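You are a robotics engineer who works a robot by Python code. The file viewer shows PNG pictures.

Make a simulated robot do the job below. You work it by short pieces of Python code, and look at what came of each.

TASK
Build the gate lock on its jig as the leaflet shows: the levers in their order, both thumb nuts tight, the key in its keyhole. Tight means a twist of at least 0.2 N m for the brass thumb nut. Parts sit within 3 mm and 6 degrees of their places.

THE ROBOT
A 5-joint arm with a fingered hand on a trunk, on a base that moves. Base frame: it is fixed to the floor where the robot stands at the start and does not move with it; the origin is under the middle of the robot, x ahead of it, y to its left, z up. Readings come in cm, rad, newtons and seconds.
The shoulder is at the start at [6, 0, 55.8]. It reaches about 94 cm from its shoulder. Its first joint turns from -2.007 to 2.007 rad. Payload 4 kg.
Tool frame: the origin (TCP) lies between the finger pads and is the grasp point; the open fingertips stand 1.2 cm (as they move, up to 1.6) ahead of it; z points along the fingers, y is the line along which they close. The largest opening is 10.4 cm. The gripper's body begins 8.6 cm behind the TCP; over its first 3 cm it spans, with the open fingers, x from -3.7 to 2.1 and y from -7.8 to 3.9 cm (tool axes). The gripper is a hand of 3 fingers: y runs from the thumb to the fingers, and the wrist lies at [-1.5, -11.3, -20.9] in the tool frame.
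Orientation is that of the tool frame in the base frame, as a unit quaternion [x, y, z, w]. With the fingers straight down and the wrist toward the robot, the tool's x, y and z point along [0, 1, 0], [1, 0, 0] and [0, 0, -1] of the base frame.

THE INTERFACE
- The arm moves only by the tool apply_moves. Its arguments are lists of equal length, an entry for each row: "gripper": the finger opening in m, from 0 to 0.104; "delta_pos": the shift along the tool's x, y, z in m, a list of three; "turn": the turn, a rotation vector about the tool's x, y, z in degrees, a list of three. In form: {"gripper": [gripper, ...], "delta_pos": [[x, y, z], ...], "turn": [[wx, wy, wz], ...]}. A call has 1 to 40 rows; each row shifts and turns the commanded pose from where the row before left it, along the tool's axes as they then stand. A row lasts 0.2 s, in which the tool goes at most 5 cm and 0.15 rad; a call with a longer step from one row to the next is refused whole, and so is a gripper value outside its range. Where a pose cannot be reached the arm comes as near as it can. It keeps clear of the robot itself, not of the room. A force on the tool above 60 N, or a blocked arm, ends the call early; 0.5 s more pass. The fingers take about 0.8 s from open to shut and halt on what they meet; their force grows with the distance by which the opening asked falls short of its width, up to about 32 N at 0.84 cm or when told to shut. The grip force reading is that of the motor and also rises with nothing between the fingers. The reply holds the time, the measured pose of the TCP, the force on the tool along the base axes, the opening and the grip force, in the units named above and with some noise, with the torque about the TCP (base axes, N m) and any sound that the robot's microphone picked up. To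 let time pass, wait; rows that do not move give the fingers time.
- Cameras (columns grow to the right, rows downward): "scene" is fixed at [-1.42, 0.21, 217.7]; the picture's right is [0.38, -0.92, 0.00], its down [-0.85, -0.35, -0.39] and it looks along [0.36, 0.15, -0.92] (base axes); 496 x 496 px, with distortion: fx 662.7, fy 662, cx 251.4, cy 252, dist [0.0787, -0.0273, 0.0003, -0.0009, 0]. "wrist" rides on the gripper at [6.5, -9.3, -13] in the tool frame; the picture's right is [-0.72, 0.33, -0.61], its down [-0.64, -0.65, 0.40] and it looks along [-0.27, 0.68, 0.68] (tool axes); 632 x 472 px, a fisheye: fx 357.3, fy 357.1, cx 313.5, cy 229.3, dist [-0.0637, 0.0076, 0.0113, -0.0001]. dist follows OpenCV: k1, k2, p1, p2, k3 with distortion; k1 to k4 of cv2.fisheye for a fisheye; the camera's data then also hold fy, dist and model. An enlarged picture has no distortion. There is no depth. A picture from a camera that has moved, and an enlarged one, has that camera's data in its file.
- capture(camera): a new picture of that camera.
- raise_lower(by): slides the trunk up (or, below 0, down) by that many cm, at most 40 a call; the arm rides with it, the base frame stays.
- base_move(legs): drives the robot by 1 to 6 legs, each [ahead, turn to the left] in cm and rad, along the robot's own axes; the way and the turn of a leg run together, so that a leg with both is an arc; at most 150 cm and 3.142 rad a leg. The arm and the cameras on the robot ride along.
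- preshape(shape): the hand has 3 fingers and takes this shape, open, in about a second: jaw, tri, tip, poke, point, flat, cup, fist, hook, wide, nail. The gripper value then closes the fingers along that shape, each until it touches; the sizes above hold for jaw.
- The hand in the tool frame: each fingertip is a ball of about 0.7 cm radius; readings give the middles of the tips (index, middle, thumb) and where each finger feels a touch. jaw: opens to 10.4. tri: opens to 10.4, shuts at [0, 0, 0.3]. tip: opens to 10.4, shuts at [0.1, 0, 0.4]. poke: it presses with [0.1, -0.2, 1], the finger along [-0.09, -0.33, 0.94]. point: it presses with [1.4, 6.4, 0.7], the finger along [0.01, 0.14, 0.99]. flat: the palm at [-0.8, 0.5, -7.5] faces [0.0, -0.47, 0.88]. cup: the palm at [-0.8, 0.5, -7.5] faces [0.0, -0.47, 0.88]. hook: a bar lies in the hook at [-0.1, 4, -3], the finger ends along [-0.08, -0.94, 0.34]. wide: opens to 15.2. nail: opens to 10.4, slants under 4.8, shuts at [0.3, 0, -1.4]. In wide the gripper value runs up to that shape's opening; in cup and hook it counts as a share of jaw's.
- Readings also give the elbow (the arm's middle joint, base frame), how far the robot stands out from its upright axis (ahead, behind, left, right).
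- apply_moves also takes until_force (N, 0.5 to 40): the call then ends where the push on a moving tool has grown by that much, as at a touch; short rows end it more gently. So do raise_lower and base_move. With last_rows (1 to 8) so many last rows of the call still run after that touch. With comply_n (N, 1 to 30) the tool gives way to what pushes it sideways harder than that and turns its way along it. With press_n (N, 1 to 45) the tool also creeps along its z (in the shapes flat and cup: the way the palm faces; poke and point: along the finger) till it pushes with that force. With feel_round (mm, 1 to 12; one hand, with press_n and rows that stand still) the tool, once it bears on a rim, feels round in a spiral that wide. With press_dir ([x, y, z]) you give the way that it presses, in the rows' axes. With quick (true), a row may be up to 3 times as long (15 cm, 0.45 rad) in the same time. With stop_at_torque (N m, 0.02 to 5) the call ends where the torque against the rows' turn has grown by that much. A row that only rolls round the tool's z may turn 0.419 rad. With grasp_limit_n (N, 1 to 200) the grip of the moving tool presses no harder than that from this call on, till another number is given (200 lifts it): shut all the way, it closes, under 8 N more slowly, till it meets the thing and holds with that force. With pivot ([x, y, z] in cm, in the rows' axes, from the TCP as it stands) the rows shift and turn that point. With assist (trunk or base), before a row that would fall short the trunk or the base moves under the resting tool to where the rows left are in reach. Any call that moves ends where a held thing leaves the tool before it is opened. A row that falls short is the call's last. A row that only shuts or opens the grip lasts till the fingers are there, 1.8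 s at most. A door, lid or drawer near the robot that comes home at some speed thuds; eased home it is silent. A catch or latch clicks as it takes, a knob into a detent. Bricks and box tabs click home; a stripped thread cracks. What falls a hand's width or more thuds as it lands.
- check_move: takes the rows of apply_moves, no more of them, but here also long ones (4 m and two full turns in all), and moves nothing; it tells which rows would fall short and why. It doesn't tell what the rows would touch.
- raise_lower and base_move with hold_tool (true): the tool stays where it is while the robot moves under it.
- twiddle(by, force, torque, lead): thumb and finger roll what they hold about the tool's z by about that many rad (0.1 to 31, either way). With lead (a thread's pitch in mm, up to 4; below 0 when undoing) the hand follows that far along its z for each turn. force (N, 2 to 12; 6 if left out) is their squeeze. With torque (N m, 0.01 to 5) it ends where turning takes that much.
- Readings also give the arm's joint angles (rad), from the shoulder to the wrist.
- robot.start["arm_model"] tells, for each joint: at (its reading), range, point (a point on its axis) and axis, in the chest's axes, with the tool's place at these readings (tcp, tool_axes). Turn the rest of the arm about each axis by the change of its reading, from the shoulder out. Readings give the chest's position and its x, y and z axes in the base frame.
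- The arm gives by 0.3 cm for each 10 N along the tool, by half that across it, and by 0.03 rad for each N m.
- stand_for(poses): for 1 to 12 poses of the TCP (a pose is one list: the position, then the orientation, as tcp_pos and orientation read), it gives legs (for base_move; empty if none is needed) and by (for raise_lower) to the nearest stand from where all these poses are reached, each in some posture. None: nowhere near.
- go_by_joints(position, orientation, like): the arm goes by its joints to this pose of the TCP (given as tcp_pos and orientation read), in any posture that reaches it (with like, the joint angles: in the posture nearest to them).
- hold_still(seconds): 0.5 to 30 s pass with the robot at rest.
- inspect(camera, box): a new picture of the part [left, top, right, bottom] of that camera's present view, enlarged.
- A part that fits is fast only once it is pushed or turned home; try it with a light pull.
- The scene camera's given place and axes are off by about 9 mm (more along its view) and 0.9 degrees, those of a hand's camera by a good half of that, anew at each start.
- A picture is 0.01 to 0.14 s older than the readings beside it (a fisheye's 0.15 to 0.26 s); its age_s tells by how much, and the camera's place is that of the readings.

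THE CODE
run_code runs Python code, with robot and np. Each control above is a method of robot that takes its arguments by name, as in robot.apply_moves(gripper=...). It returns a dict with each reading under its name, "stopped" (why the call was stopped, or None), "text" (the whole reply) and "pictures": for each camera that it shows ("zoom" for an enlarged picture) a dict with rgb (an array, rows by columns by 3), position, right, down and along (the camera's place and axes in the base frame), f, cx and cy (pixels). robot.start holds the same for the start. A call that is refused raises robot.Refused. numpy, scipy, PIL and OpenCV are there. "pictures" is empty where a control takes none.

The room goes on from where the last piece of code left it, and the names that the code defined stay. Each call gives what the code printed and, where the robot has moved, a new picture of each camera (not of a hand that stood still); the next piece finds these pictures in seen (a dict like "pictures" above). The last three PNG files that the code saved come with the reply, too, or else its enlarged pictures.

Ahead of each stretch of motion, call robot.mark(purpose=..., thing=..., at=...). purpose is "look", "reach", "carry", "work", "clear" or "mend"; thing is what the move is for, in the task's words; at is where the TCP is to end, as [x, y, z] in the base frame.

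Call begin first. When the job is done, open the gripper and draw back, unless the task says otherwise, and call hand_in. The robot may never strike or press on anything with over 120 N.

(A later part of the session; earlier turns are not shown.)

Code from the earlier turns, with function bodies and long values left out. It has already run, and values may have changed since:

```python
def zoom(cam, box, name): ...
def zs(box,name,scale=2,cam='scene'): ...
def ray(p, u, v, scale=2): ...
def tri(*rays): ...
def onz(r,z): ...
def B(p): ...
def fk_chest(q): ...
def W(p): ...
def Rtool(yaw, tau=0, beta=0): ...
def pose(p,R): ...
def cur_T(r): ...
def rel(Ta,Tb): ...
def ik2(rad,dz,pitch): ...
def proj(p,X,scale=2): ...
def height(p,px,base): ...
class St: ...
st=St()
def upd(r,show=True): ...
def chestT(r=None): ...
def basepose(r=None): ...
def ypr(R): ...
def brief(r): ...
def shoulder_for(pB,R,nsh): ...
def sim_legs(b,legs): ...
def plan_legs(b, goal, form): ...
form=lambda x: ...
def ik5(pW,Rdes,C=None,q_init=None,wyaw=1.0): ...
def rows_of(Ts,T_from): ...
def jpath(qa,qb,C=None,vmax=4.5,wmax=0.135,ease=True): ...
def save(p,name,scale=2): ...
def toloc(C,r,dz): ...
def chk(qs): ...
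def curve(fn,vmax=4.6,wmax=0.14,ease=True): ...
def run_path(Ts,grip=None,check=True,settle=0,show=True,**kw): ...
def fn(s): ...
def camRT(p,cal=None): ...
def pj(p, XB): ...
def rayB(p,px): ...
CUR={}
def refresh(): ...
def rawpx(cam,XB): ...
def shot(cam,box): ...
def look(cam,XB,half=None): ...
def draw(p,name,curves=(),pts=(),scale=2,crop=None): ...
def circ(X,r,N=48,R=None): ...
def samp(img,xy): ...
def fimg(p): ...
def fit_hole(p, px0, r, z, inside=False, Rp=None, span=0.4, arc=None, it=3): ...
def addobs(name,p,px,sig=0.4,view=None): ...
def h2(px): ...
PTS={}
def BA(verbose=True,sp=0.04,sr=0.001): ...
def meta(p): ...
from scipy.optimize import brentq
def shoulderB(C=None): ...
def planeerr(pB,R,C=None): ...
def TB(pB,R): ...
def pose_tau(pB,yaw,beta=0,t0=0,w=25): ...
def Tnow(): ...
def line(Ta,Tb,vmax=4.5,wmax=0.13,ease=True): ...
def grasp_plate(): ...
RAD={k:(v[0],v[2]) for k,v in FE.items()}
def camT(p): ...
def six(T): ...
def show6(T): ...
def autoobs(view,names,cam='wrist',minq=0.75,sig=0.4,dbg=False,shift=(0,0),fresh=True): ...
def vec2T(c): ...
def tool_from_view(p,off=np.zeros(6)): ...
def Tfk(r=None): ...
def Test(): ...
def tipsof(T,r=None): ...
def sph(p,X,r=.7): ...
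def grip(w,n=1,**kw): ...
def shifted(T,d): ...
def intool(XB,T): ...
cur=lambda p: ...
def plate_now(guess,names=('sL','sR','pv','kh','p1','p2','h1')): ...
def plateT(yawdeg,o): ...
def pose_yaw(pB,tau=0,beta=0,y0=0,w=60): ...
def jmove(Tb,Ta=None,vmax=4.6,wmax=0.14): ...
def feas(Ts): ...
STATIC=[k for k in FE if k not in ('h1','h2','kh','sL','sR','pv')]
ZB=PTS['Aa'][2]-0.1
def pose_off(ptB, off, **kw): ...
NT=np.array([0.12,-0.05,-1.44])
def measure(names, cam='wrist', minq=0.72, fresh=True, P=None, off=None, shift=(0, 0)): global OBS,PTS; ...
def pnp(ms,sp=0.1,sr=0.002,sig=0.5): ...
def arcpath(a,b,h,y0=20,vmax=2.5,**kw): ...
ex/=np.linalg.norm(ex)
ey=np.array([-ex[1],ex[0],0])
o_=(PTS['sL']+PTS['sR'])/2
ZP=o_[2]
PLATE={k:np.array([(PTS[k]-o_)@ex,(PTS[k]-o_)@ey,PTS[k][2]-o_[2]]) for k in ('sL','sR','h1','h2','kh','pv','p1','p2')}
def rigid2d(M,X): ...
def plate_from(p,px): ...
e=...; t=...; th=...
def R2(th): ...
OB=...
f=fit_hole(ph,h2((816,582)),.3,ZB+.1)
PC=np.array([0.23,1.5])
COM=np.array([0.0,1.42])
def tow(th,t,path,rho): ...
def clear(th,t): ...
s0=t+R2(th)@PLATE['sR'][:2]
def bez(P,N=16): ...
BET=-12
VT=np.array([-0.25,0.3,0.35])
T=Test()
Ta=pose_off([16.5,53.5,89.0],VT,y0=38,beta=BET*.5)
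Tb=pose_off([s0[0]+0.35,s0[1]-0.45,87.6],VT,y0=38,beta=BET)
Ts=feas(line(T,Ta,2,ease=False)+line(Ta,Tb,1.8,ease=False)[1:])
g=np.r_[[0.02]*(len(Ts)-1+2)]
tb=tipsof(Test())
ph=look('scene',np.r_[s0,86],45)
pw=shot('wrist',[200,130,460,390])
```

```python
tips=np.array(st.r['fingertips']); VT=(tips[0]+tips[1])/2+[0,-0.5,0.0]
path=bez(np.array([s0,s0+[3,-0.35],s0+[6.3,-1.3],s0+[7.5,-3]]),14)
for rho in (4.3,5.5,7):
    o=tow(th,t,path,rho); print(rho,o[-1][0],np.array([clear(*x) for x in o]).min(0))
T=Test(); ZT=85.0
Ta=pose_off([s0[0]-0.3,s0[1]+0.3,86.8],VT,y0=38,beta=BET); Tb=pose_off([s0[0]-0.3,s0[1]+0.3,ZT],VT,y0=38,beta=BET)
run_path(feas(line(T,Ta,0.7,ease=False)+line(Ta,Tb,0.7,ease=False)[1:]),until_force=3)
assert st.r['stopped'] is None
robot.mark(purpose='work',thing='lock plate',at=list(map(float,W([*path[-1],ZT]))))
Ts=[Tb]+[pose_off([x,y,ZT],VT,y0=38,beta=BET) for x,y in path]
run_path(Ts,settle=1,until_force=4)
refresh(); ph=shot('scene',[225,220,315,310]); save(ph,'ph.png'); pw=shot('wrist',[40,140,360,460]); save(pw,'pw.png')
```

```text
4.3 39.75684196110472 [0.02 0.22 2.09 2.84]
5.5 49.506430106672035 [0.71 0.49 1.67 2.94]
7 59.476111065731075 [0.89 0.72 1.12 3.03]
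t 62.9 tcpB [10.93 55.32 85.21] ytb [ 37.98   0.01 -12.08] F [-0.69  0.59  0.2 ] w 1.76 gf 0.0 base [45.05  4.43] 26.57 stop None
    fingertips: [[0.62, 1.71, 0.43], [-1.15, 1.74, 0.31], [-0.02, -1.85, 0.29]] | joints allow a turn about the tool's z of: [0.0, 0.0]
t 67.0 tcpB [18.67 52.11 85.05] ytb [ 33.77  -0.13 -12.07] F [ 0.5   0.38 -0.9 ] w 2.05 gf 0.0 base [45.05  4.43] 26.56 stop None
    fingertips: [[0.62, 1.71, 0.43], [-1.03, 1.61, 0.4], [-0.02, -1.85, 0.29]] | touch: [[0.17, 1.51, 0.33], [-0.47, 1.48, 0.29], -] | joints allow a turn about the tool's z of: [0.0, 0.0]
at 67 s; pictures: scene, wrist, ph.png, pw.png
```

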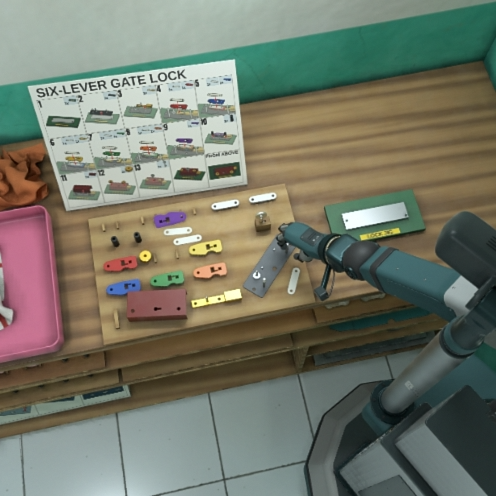

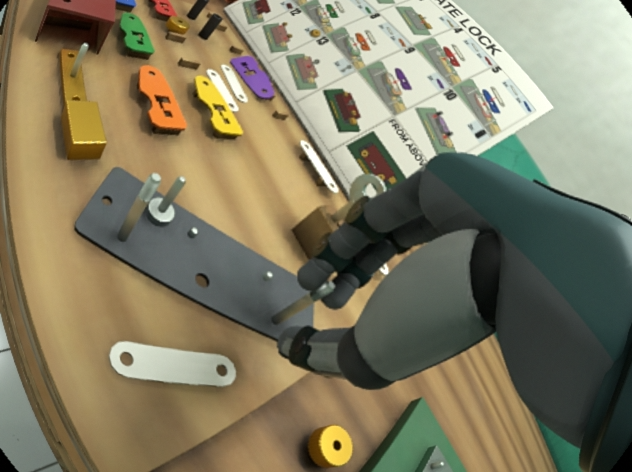

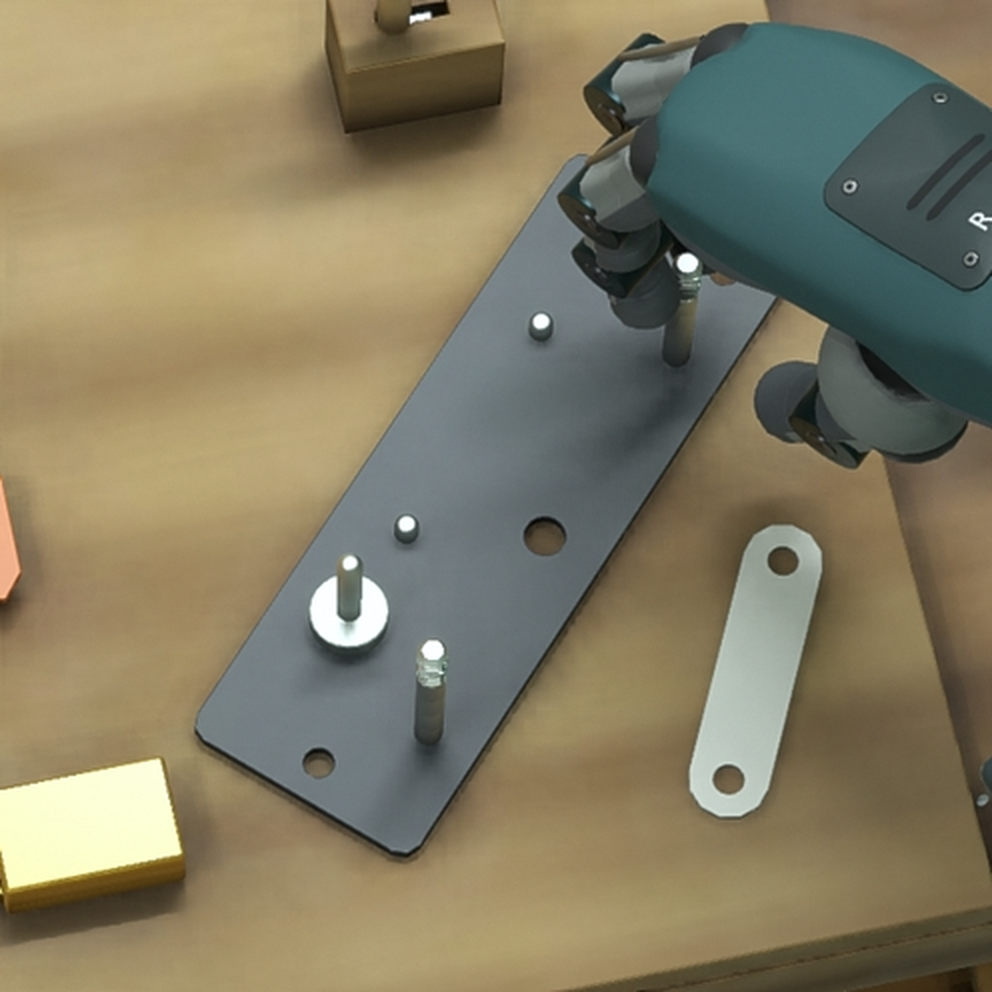

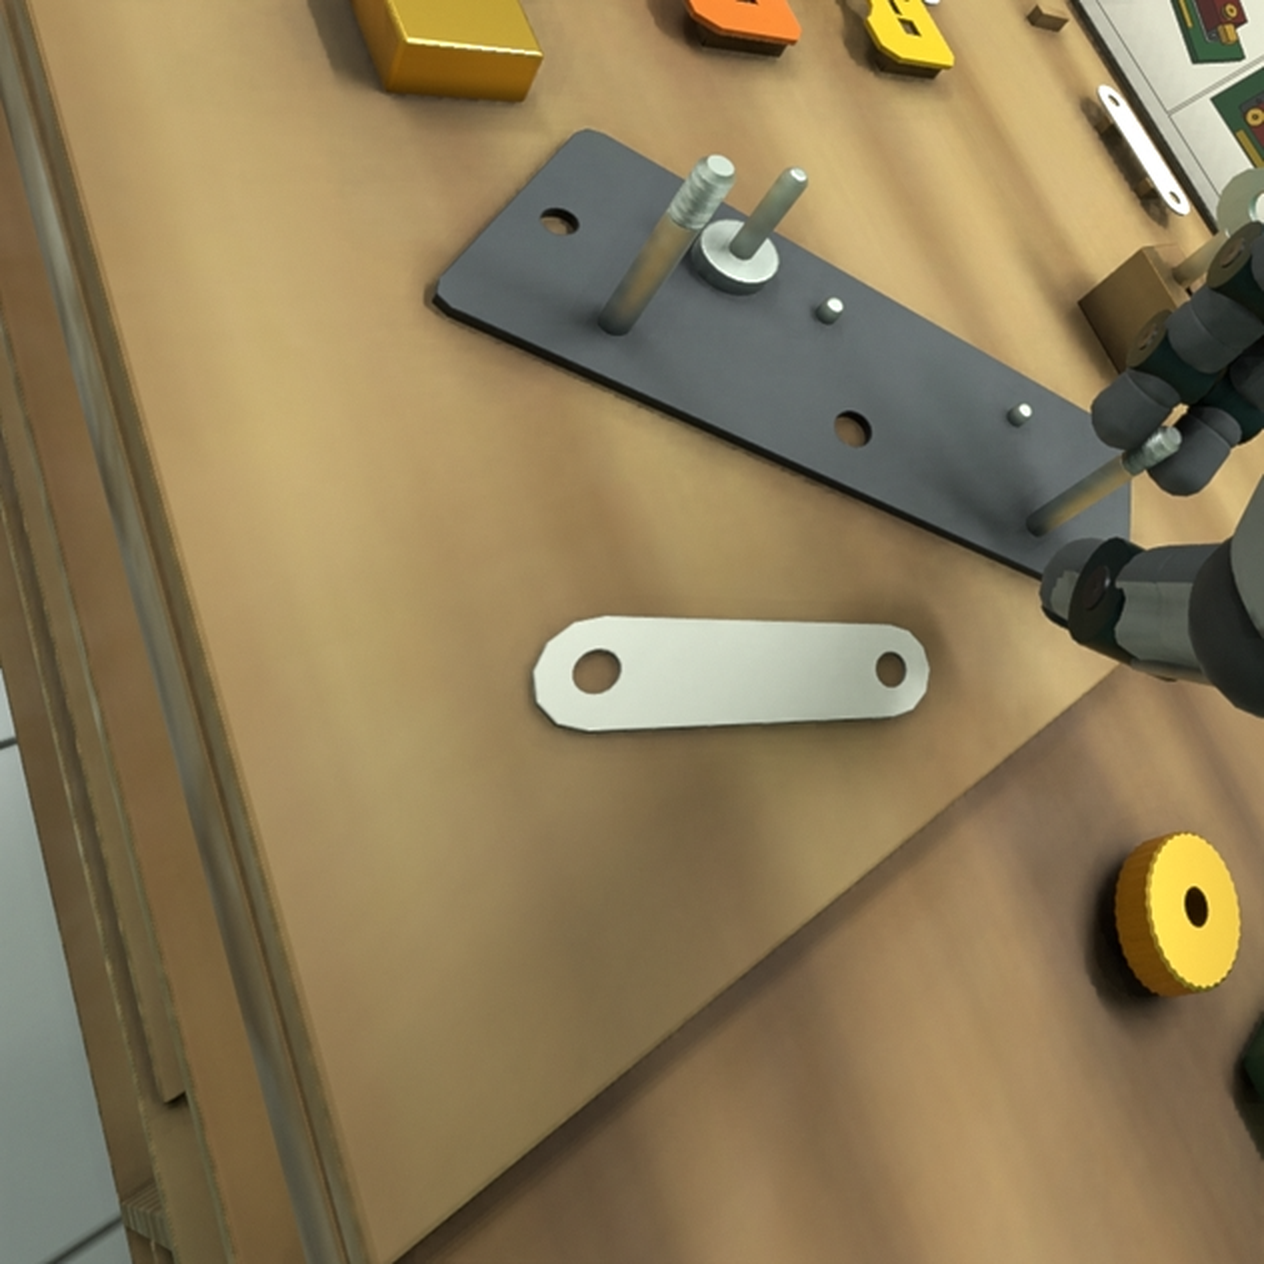

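```python
th0,t0=th,t
th,t,e=plate_from(ph,{'sL':(432,650),'sR':(687,262),'kh':(544,536),'h1':(318,762),'pv':(350,563),'p1':(406,523),'p2':(541,321)}); s1_=t+R2(th)@PLATE['sR'][:2]; print(th,t,e,s1_,path[-1])
rho=brentq(lambda r:tow(th0,t0,path+np.linspace(0,1,len(path))[:,None]*(s1_-path[-1]),r)[-1][0]-th,3,9); print(rho)
for d in ([1.0,-1.0],[1.3,-1.0],[1.5,-1.3],[1.8,-1.2],[2.0,-1.0],[2.2,-1.2]):
    o=tow(th,t,s1_+np.linspace(0,1,5)[:,None]*np.array(d),rho); c=o[-1][1]+R2(o[-1][0])@COM
    print(d,round(o[-1][0],1),c,clear(*o[-1]),round(ypr(pose_off(np.r_[c,81.6],NT,y0=40)[:3,:3])[0],1))
```

```text
46.4395619224508 [14.68 50.01] 0.010289227505261067 [17.98 53.49] [18.22 53.21]
4.876669187255252
[1.0, -1.0] 38.6 [14.34 50.6 ] [1.57 3.61 1.1  3.75] 38.0
[1.3, -1.0] 37.8 [14.62 50.66] [1.85 3.82 0.94 3.89] 37.8
[1.5, -1.3] 35.8 [14.76 50.53] [1.95 4.24 0.67 3.89] 37.7
[1.8, -1.2] 35.6 [15.05 50.64] [2.27 4.33 0.58 4.09] 37.4
[2.0, -1.0] 36.2 [15.27 50.8 ] [2.51 4.28 0.6  4.28] 37.1
[2.2, -1.2] 34.8 [15.43 50.72] [2.65 4.58 0.39 4.34] 37.1
at 67 s; pictures: none, as the robot has not moved
```

```python
T=Test(); c0=B(T[:3,3])
run_path(feas([T,shifted(T,[.25,-.17,0]),shifted(T,[.5,-.34,0]),shifted(T,[.75,-.5,0])]),settle=1)
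robot.mark(purpose='reach',thing='lock plate',at=list(map(float,W([14.2,50.9,80.3]))))
T=Test(); T1=shifted(T,[-.3,.4,.3]); T2=shifted(T,[-.5,.5,2.6]); T3=pose_off([14.2,50.9,89.6],NT,y0=38)
run_path(feas([T,T1]+line(T1,T2,1.2,ease=False)[1:]+line(T2,T3,2,ease=False)[1:]))
upd(robot.preshape(shape='nail'))
refresh(); ph=shot('scene',[225,220,315,310]); save(ph,'ph.png')
```

```text
t 68.1 tcpB [19.42 51.57 85.12] ytb [ 33.68  -0.35 -12.11] F [-0.75  0.15  0.4 ] w 1.82 gf 0.0 base [45.04  4.42] 26.57 stop None
    fingertips: [[0.6, 1.7, 0.54], [-1.11, 1.71, 0.34], [-0.02, -1.85, 0.29]] | touch: [[0.03, 1.6, 0.34], [-0.5, 1.65, 0.3], -] | joints allow a turn about the tool's z of: [0.0, 0.0]
t 69.9 tcpB [14.23 50.94 88.18] ytb [37.73  0.1   0.13] F [ 0.22 -0.03 -0.5 ] w 1.97 gf 0.1 base [44.99  4.35] 26.57 stop None
    fingertips: [[0.61, 1.76, 0.4], [-1.11, 1.71, 0.34], [-0.02, -1.85, 0.29]] | joints allow a turn about the tool's z of: [0.0, 0.0]
t 70.8 tcpB [14.21 50.91 88.22] ytb [37.5  -0.02  0.11] F [ 0.08 -0.06  0.5 ] w 9.53 gf 0.0 base [44.98  4.34] 26.57 stop None
    fingertips: [[0.06, 5.7, 0.21], [-0.87, -0.25, -4.52], [0.01, -5.77, 0.22]]
at 71 s; pictures: scene, wrist, ph.png
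```

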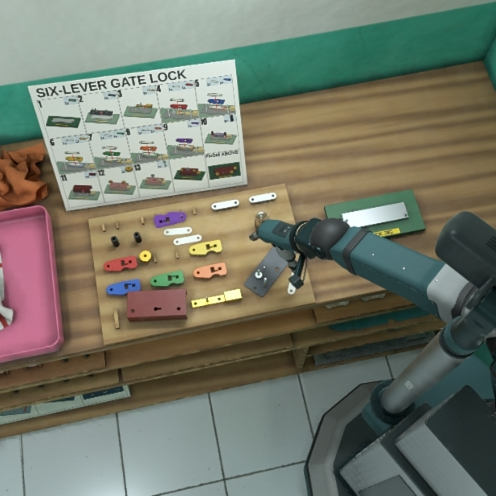

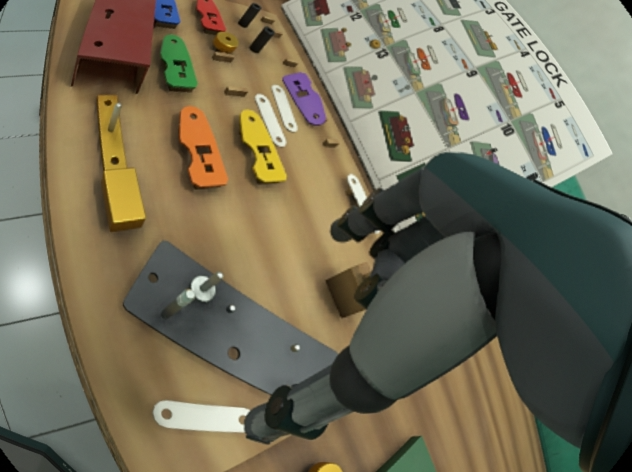

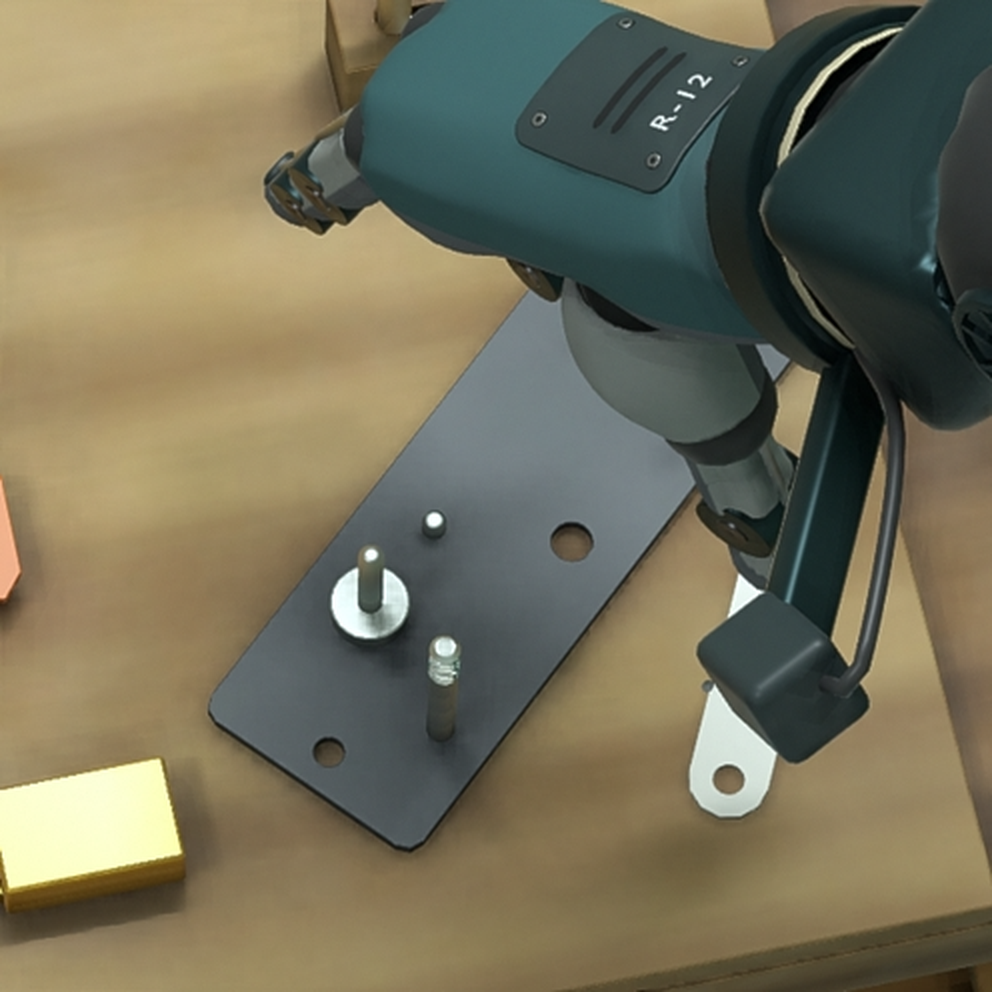

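```python
th,t,e=plate_from(ph,{'sL':(445,646),'kh':(572,541),'h1':(328,751),'pv':(371,554),'p1':(434,519)}); print(th,t,e)
gc=t+R2(th)@np.array([0.0,1.505])
def pose_off_tau(ptB,off,yaw,t0=0,beta=0):
    T=pose_tau(np.array(ptB,float),yaw,beta,t0)
    for i in range(3): T=pose_tau(np.array(ptB,float)-B(T[:3,:3]@np.array(off,float)),yaw,beta,t0)
    return T
NT=np.array([0.1,-0.04,-1.44])
print(show6(pose_off_tau([*gc,ZB+.72],NT,th)))
yawg=th-1.0
Tg=pose_off_tau([*gc,ZB+.72+0.9],NT,yawg); print(show6(Tg))
grip(0.048,1)
run_path(feas(line(Test(),Tg,1.8)),settle=3)
def locate(names=None):
    ms=measure(names or STATIC); off,e=pnp(ms); Tv=tool_from_view(CUR['wrist'],off)
    print('  loc',len(ms),'res',round(np.abs(e).max(),2),'vision',show6(Tv),'est',show6(Test())); return Tv,off
STATIC=[k for k in STATIC if k!='nutR']+['Ea']
Tv,off=locate()
for tp in tipsof(Tv): print(R2(th).T@(tp[:2]-t)-[0,1.505],tp[2]-ZB)
pw=shot('wrist',[220,190,420,390]); save(pw,'pw.png')
```

```text
42.274827616474816 [15.17 49.78] 0.01042245340918413
[14.26 51.04 80.18 42.27 -3.12  0.  ]
[14.25 51.03 81.08 41.27 -2.41  0.  ]
t 74.8 tcpB [14.21 50.91 88.22] ytb [37.5  -0.02  0.11] F [-0.56 -0.1   0.5 ] w 4.81 gf 0.1 base [44.98  4.34] 26.57 stop None
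    mean force: [-0.02, -0.23, -0.02] | fingertips: [[0.09, 3.04, -1.25], [-0.85, -0.36, -4.83], [0.09, -3.0, -1.47]] | joints allow a turn about the tool's z of: [0.0, 0.0]
t 76.5 tcpB [14.4  51.1  81.24] ytb [41.42 -2.43  0.05] F [-0.27 -1.27  0.2 ] w 4.76 gf 0.1 base [44.97  4.35] 26.57 stop None
    mean force: [0.22, -0.22, 0.3] | fingertips: [[0.16, 3.02, -1.39], [-0.88, -0.35, -4.71], [0.12, -3.15, -1.35]] | joints allow a turn about the tool's z of: [0.0, 0.0]
  loc 8 res 0.93 vision [14.34 51.03 81.2  41.58 -2.58 -0.1 ] est [14.37 51.01 81.19 41.44 -2.52 -0.03]
[0.04 3.  ] 1.6891357999312504
[ 0.89 -0.39] 5.046548456859753
[ 0.01 -3.17] 1.6398850128778264
at 77 s; pictures: scene, wrist, pw.png
```

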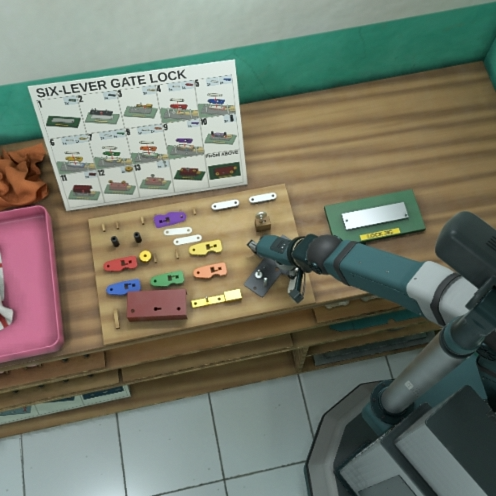

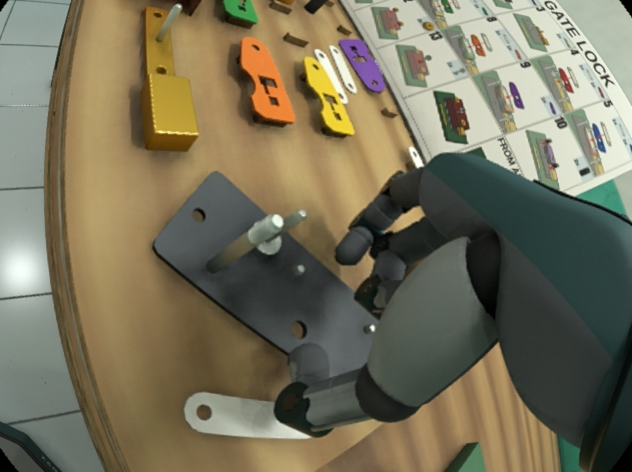

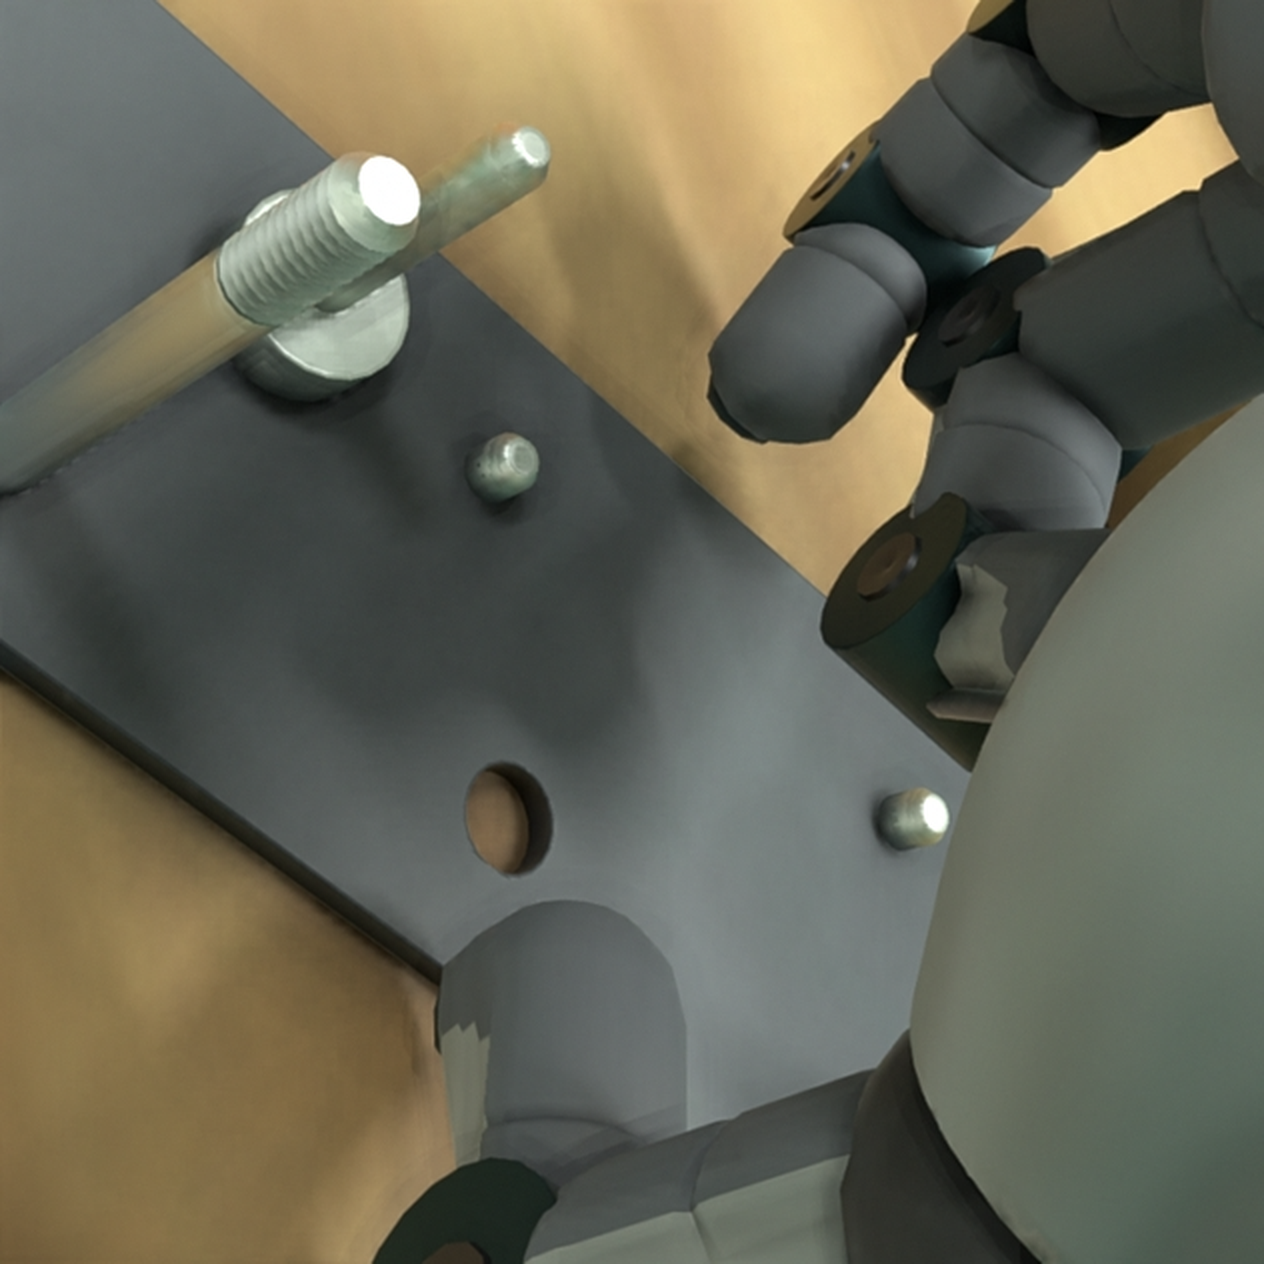

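```python
def toolshift(T,d):
    T2=T.copy(); T2[:3,3]+=T[:3,:3]@np.array(d,float); return T2
T=Tv.copy(); T1=shifted(toolshift(T,[0,0.07,0]),[0,0,-0.55]); T2=shifted(T1,[0,0,-0.7])
run_path(line(T,T1,0.3,ease=False)+line(T1,T2,0.1,ease=False)[1:],until_force=3,check=False)
upd(robot.hold_still(seconds=0.5))
Tv,off=locate()
for tp in tipsof(Tv): print(R2(th).T@(tp[:2]-t)-[0,1.505],tp[2]-ZB)
pw=shot('wrist',[260,220,400,400]); save(pw,'pw.png')
ph=look('scene',[*gc,ZB],30); save(ph,'ph.png')
```

```text
t 78.2 tcpB [14.17 51.2  80.66] ytb [41.42 -2.43  0.05] F [-0.69  0.23  1.  ] w 4.81 gf 0.0 base [44.98  4.34] 26.57 stop stopped in row 6: the force on the tool changed by as much as was asked; the commanded pose now lies on the row's line, as far along as the tool got
    fingertips: [[0.16, 3.02, -1.39], [-0.88, -0.35, -4.71], [0.16, -3.21, -1.42]] | touch: [-, -, [-0.29, -2.74, -0.62]] | joints allow a turn about the tool's z of: [0.0, 0.0] | stopped in row 6: the force on the tool changed by as much as was asked; the commanded pose now lies on the row's line, as far along as the tool got
t 78.8 tcpB [14.16 51.19 80.67] ytb [41.42 -2.45  0.16] F [0.12 0.53 0.3 ] w 4.82 gf 0.0 base [44.98  4.34] 26.57 stop None
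    mean force: [0.7, 0.59, 1.3] | fingertips: [[0.16, 3.02, -1.39], [-0.88, -0.35, -4.71], [0.16, -3.21, -1.42]] | touch: [-, -, [-0.35, -2.7, -0.63]]
  loc 7 res 0.63 vision [14.21 51.1  80.6  41.54 -2.51  0.01] est [14.23 51.14 80.6  41.44 -2.51  0.09]
[-0.    3.15] 1.092626545047537
[ 0.85 -0.23] 4.455500566934262
[-0.08 -3.08] 1.1236079183259164
at 79 s; pictures: scene, wrist, pw.png, ph.png
```

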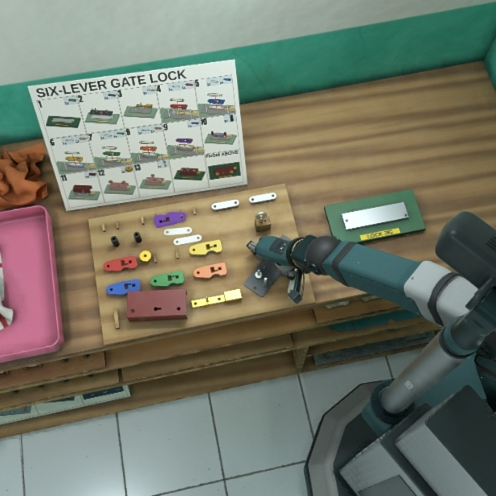

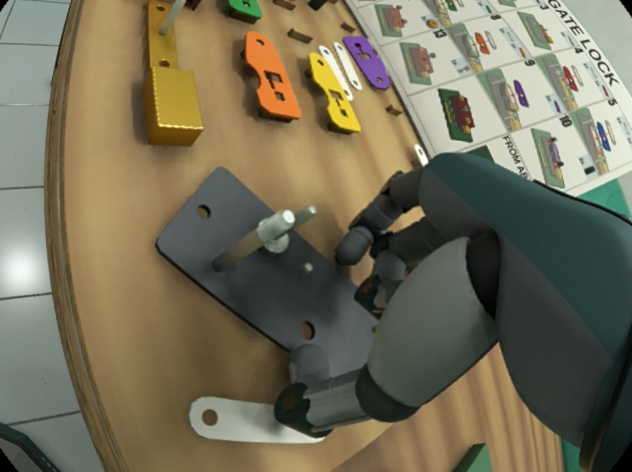

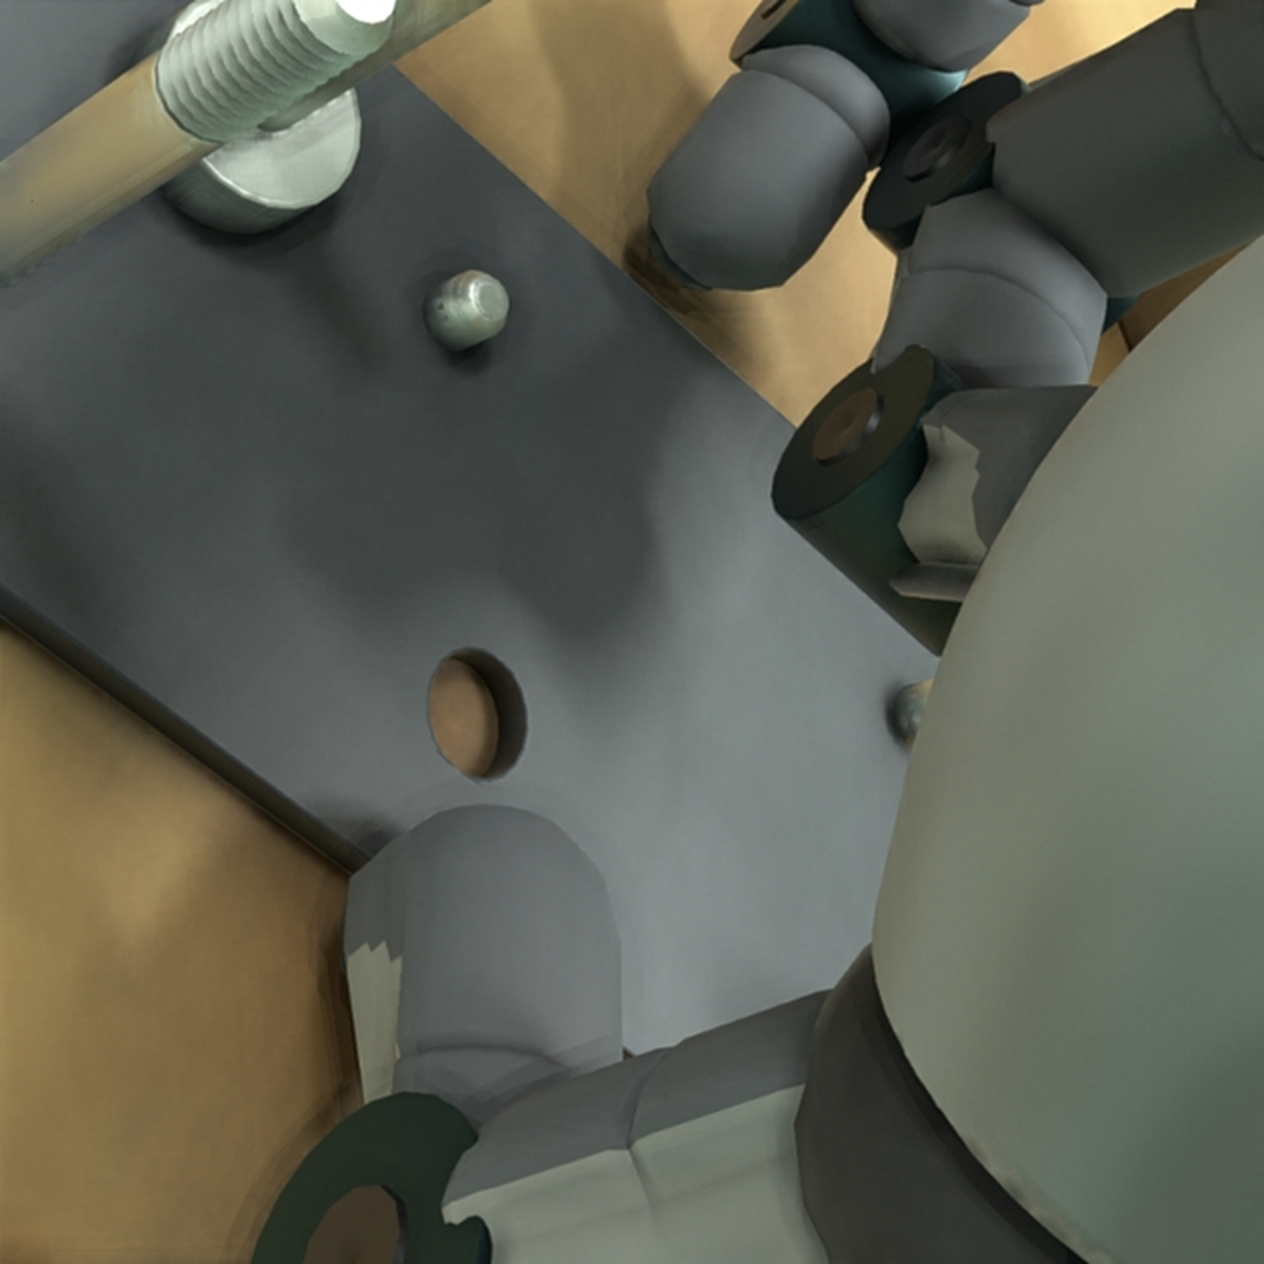

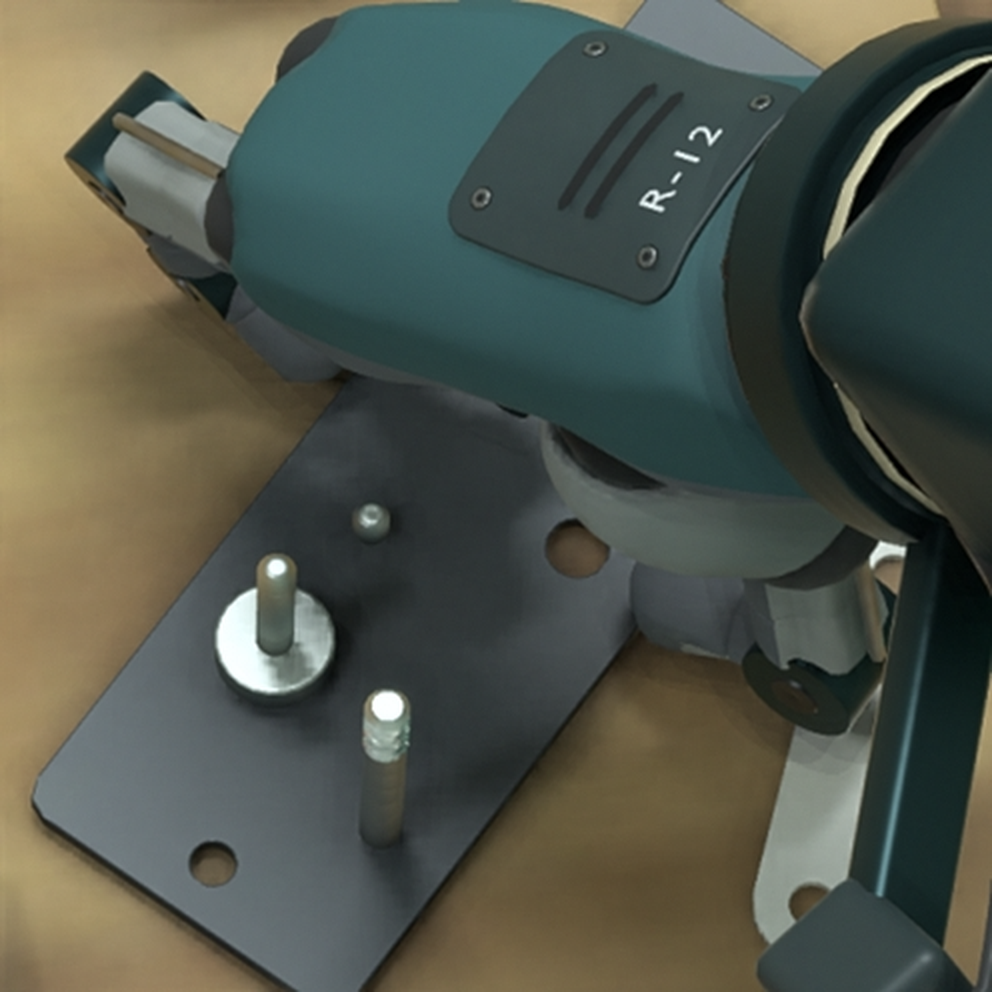

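```python
r=robot.apply_moves(gripper=[0.048]*8,delta_pos=[[0,-0.0008,-0.0004],[0,-0.0008,0]]+[[0,0,0.001]]*6,turn=[[0,0,0]]*8,until_force=4); upd(r)
upd(robot.hold_still(seconds=0.5))
Tv,off=locate()
for tp in tipsof(Tv): print(R2(th).T@(tp[:2]-t)-[0,1.505],tp[2]-ZB)
pw=shot('wrist',[260,220,400,400]); save(pw,'pw.png')
```

```text
t 80.9 tcpB [14.35 51.1  80.33] ytb [41.42 -2.43  0.05] F [-0.59 -0.69  1.1 ] w 4.81 gf 0.1 base [44.99  4.34] 26.57 stop stopped in row 8: the force on the tool changed by as much as was asked; the commanded pose now lies on the row's line, as far along as the tool got
    fingertips: [[0.16, 3.02, -1.39], [-0.88, -0.35, -4.71], [0.05, -3.02, -1.42]] | touch: [-, -, [0.04, -2.7, -0.89]] | joints allow a turn about the tool's z of: [0.0, 0.0] | stopped in row 8: the force on the tool changed by as much as was asked; the commanded pose now lies on the row's line, as far along as the tool got
t 81.4 tcpB [14.35 51.1  80.33] ytb [41.42 -2.43  0.05] F [0.64 0.05 1.3 ] w 4.81 gf 0.1 base [44.99  4.34] 26.57 stop None
    mean force: [-0.3, -1.02, 0.99] | fingertips: [[0.16, 3.02, -1.39], [-0.88, -0.35, -4.71], [0.05, -3.02, -1.42]] | touch: [-, -, [0.15, -2.6, -0.93]]
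  loc 7 res 1.22 vision [14.27 51.04 80.29 41.58 -2.49 -0.15] est [14.3  50.97 80.27 41.5  -2.51  0.08]
[-0.    3.05] 0.7816503789867539
[ 0.85 -0.34] 4.134741518499638
[ 0.03 -2.99] 0.8003913677560348
at 81 s; pictures: scene, wrist, pw.png
```

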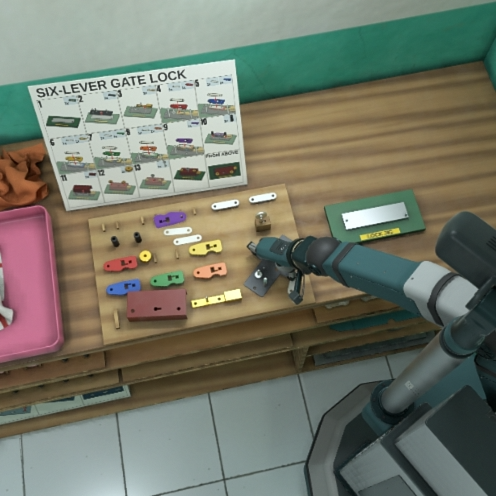

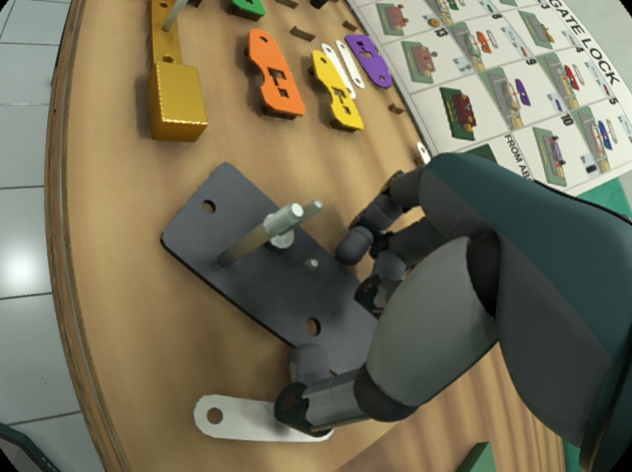

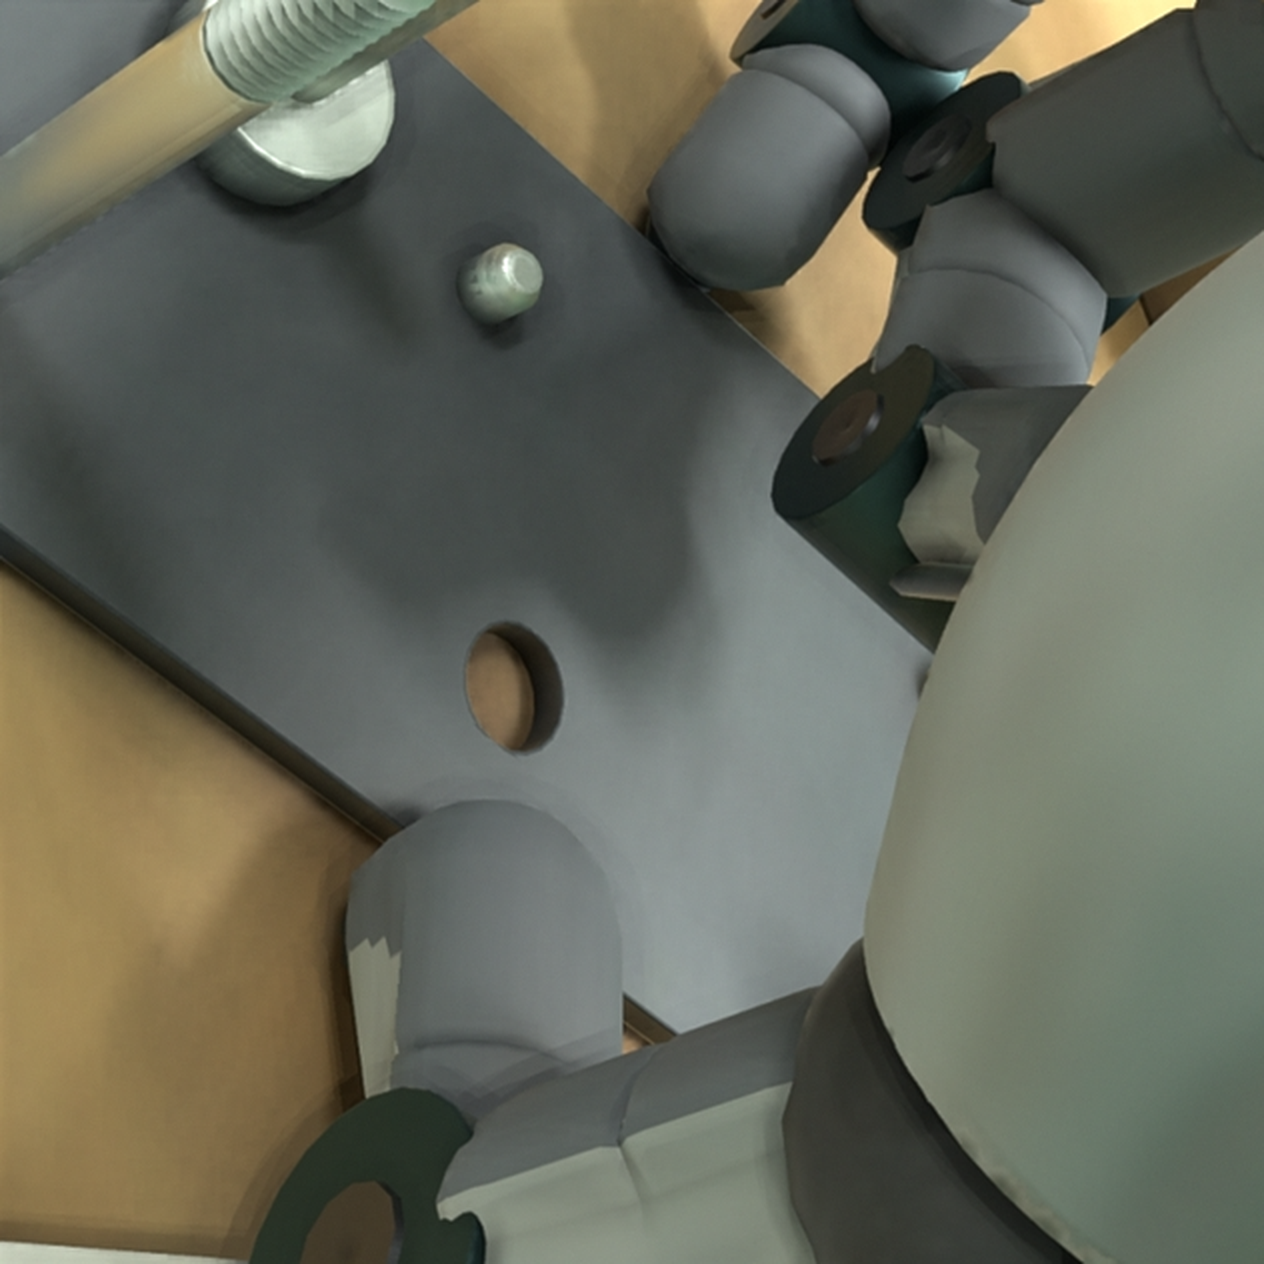

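```python
grip(0.036,2,grasp_limit_n=10,press_n=3)
refresh(); pw=shot('wrist',[260,220,400,400]); save(pw,'pw0.png',1)
if st.r['stopped'] is None and st.r['grip_width']>4.0:
    robot.mark(purpose='carry',thing='lock plate',at=list(map(float,W([40,58,82]))))
    T=Test(); run_path(line(T,shifted(T,[0,0,0.7]),0.25,ease=False),settle=3)
    refresh(); pw=shot('wrist',[150,160,400,410]); save(pw,'pw.png')
```

```text
t 82.9 tcpB [14.36 51.08 80.36] ytb [41.42 -2.43  0.05] F [ 0.37 -1.23  3.1 ] w 4.45 gf 10.2 base [44.99  4.32] 26.56 stop None
    mean force: [0.04, -1.68, 2.89] | fingertips: [[0.24, 2.95, -1.42], [-0.92, -0.29, -5.57], [0.05, -3.02, -1.42]] | touch: [[-0.21, 2.57, -0.78], -, [-0.08, -2.59, -0.77]] | joints allow a turn about the tool's z of: [0.0, 0.0]
t 84.2 tcpB [14.31 51.   80.72] ytb [41.42 -2.43  0.05] F [-0.14 -0.39 -1.9 ] w 4.71 gf 10.0 base [44.97  4.35] 26.57 stop None
    mean force: [-0.13, 0.16, -2.23] | fingertips: [[0.24, 2.95, -1.42], [-0.94, -0.36, -5.89], [0.05, -3.02, -1.42]] | touch: [[-0.3, 2.62, -0.8], -, [-0.25, -2.58, -0.61]] | joints allow a turn about the tool's z of: [0.0, 0.0]
at 84 s; pictures: scene, wrist, pw0.png, pw.png
```

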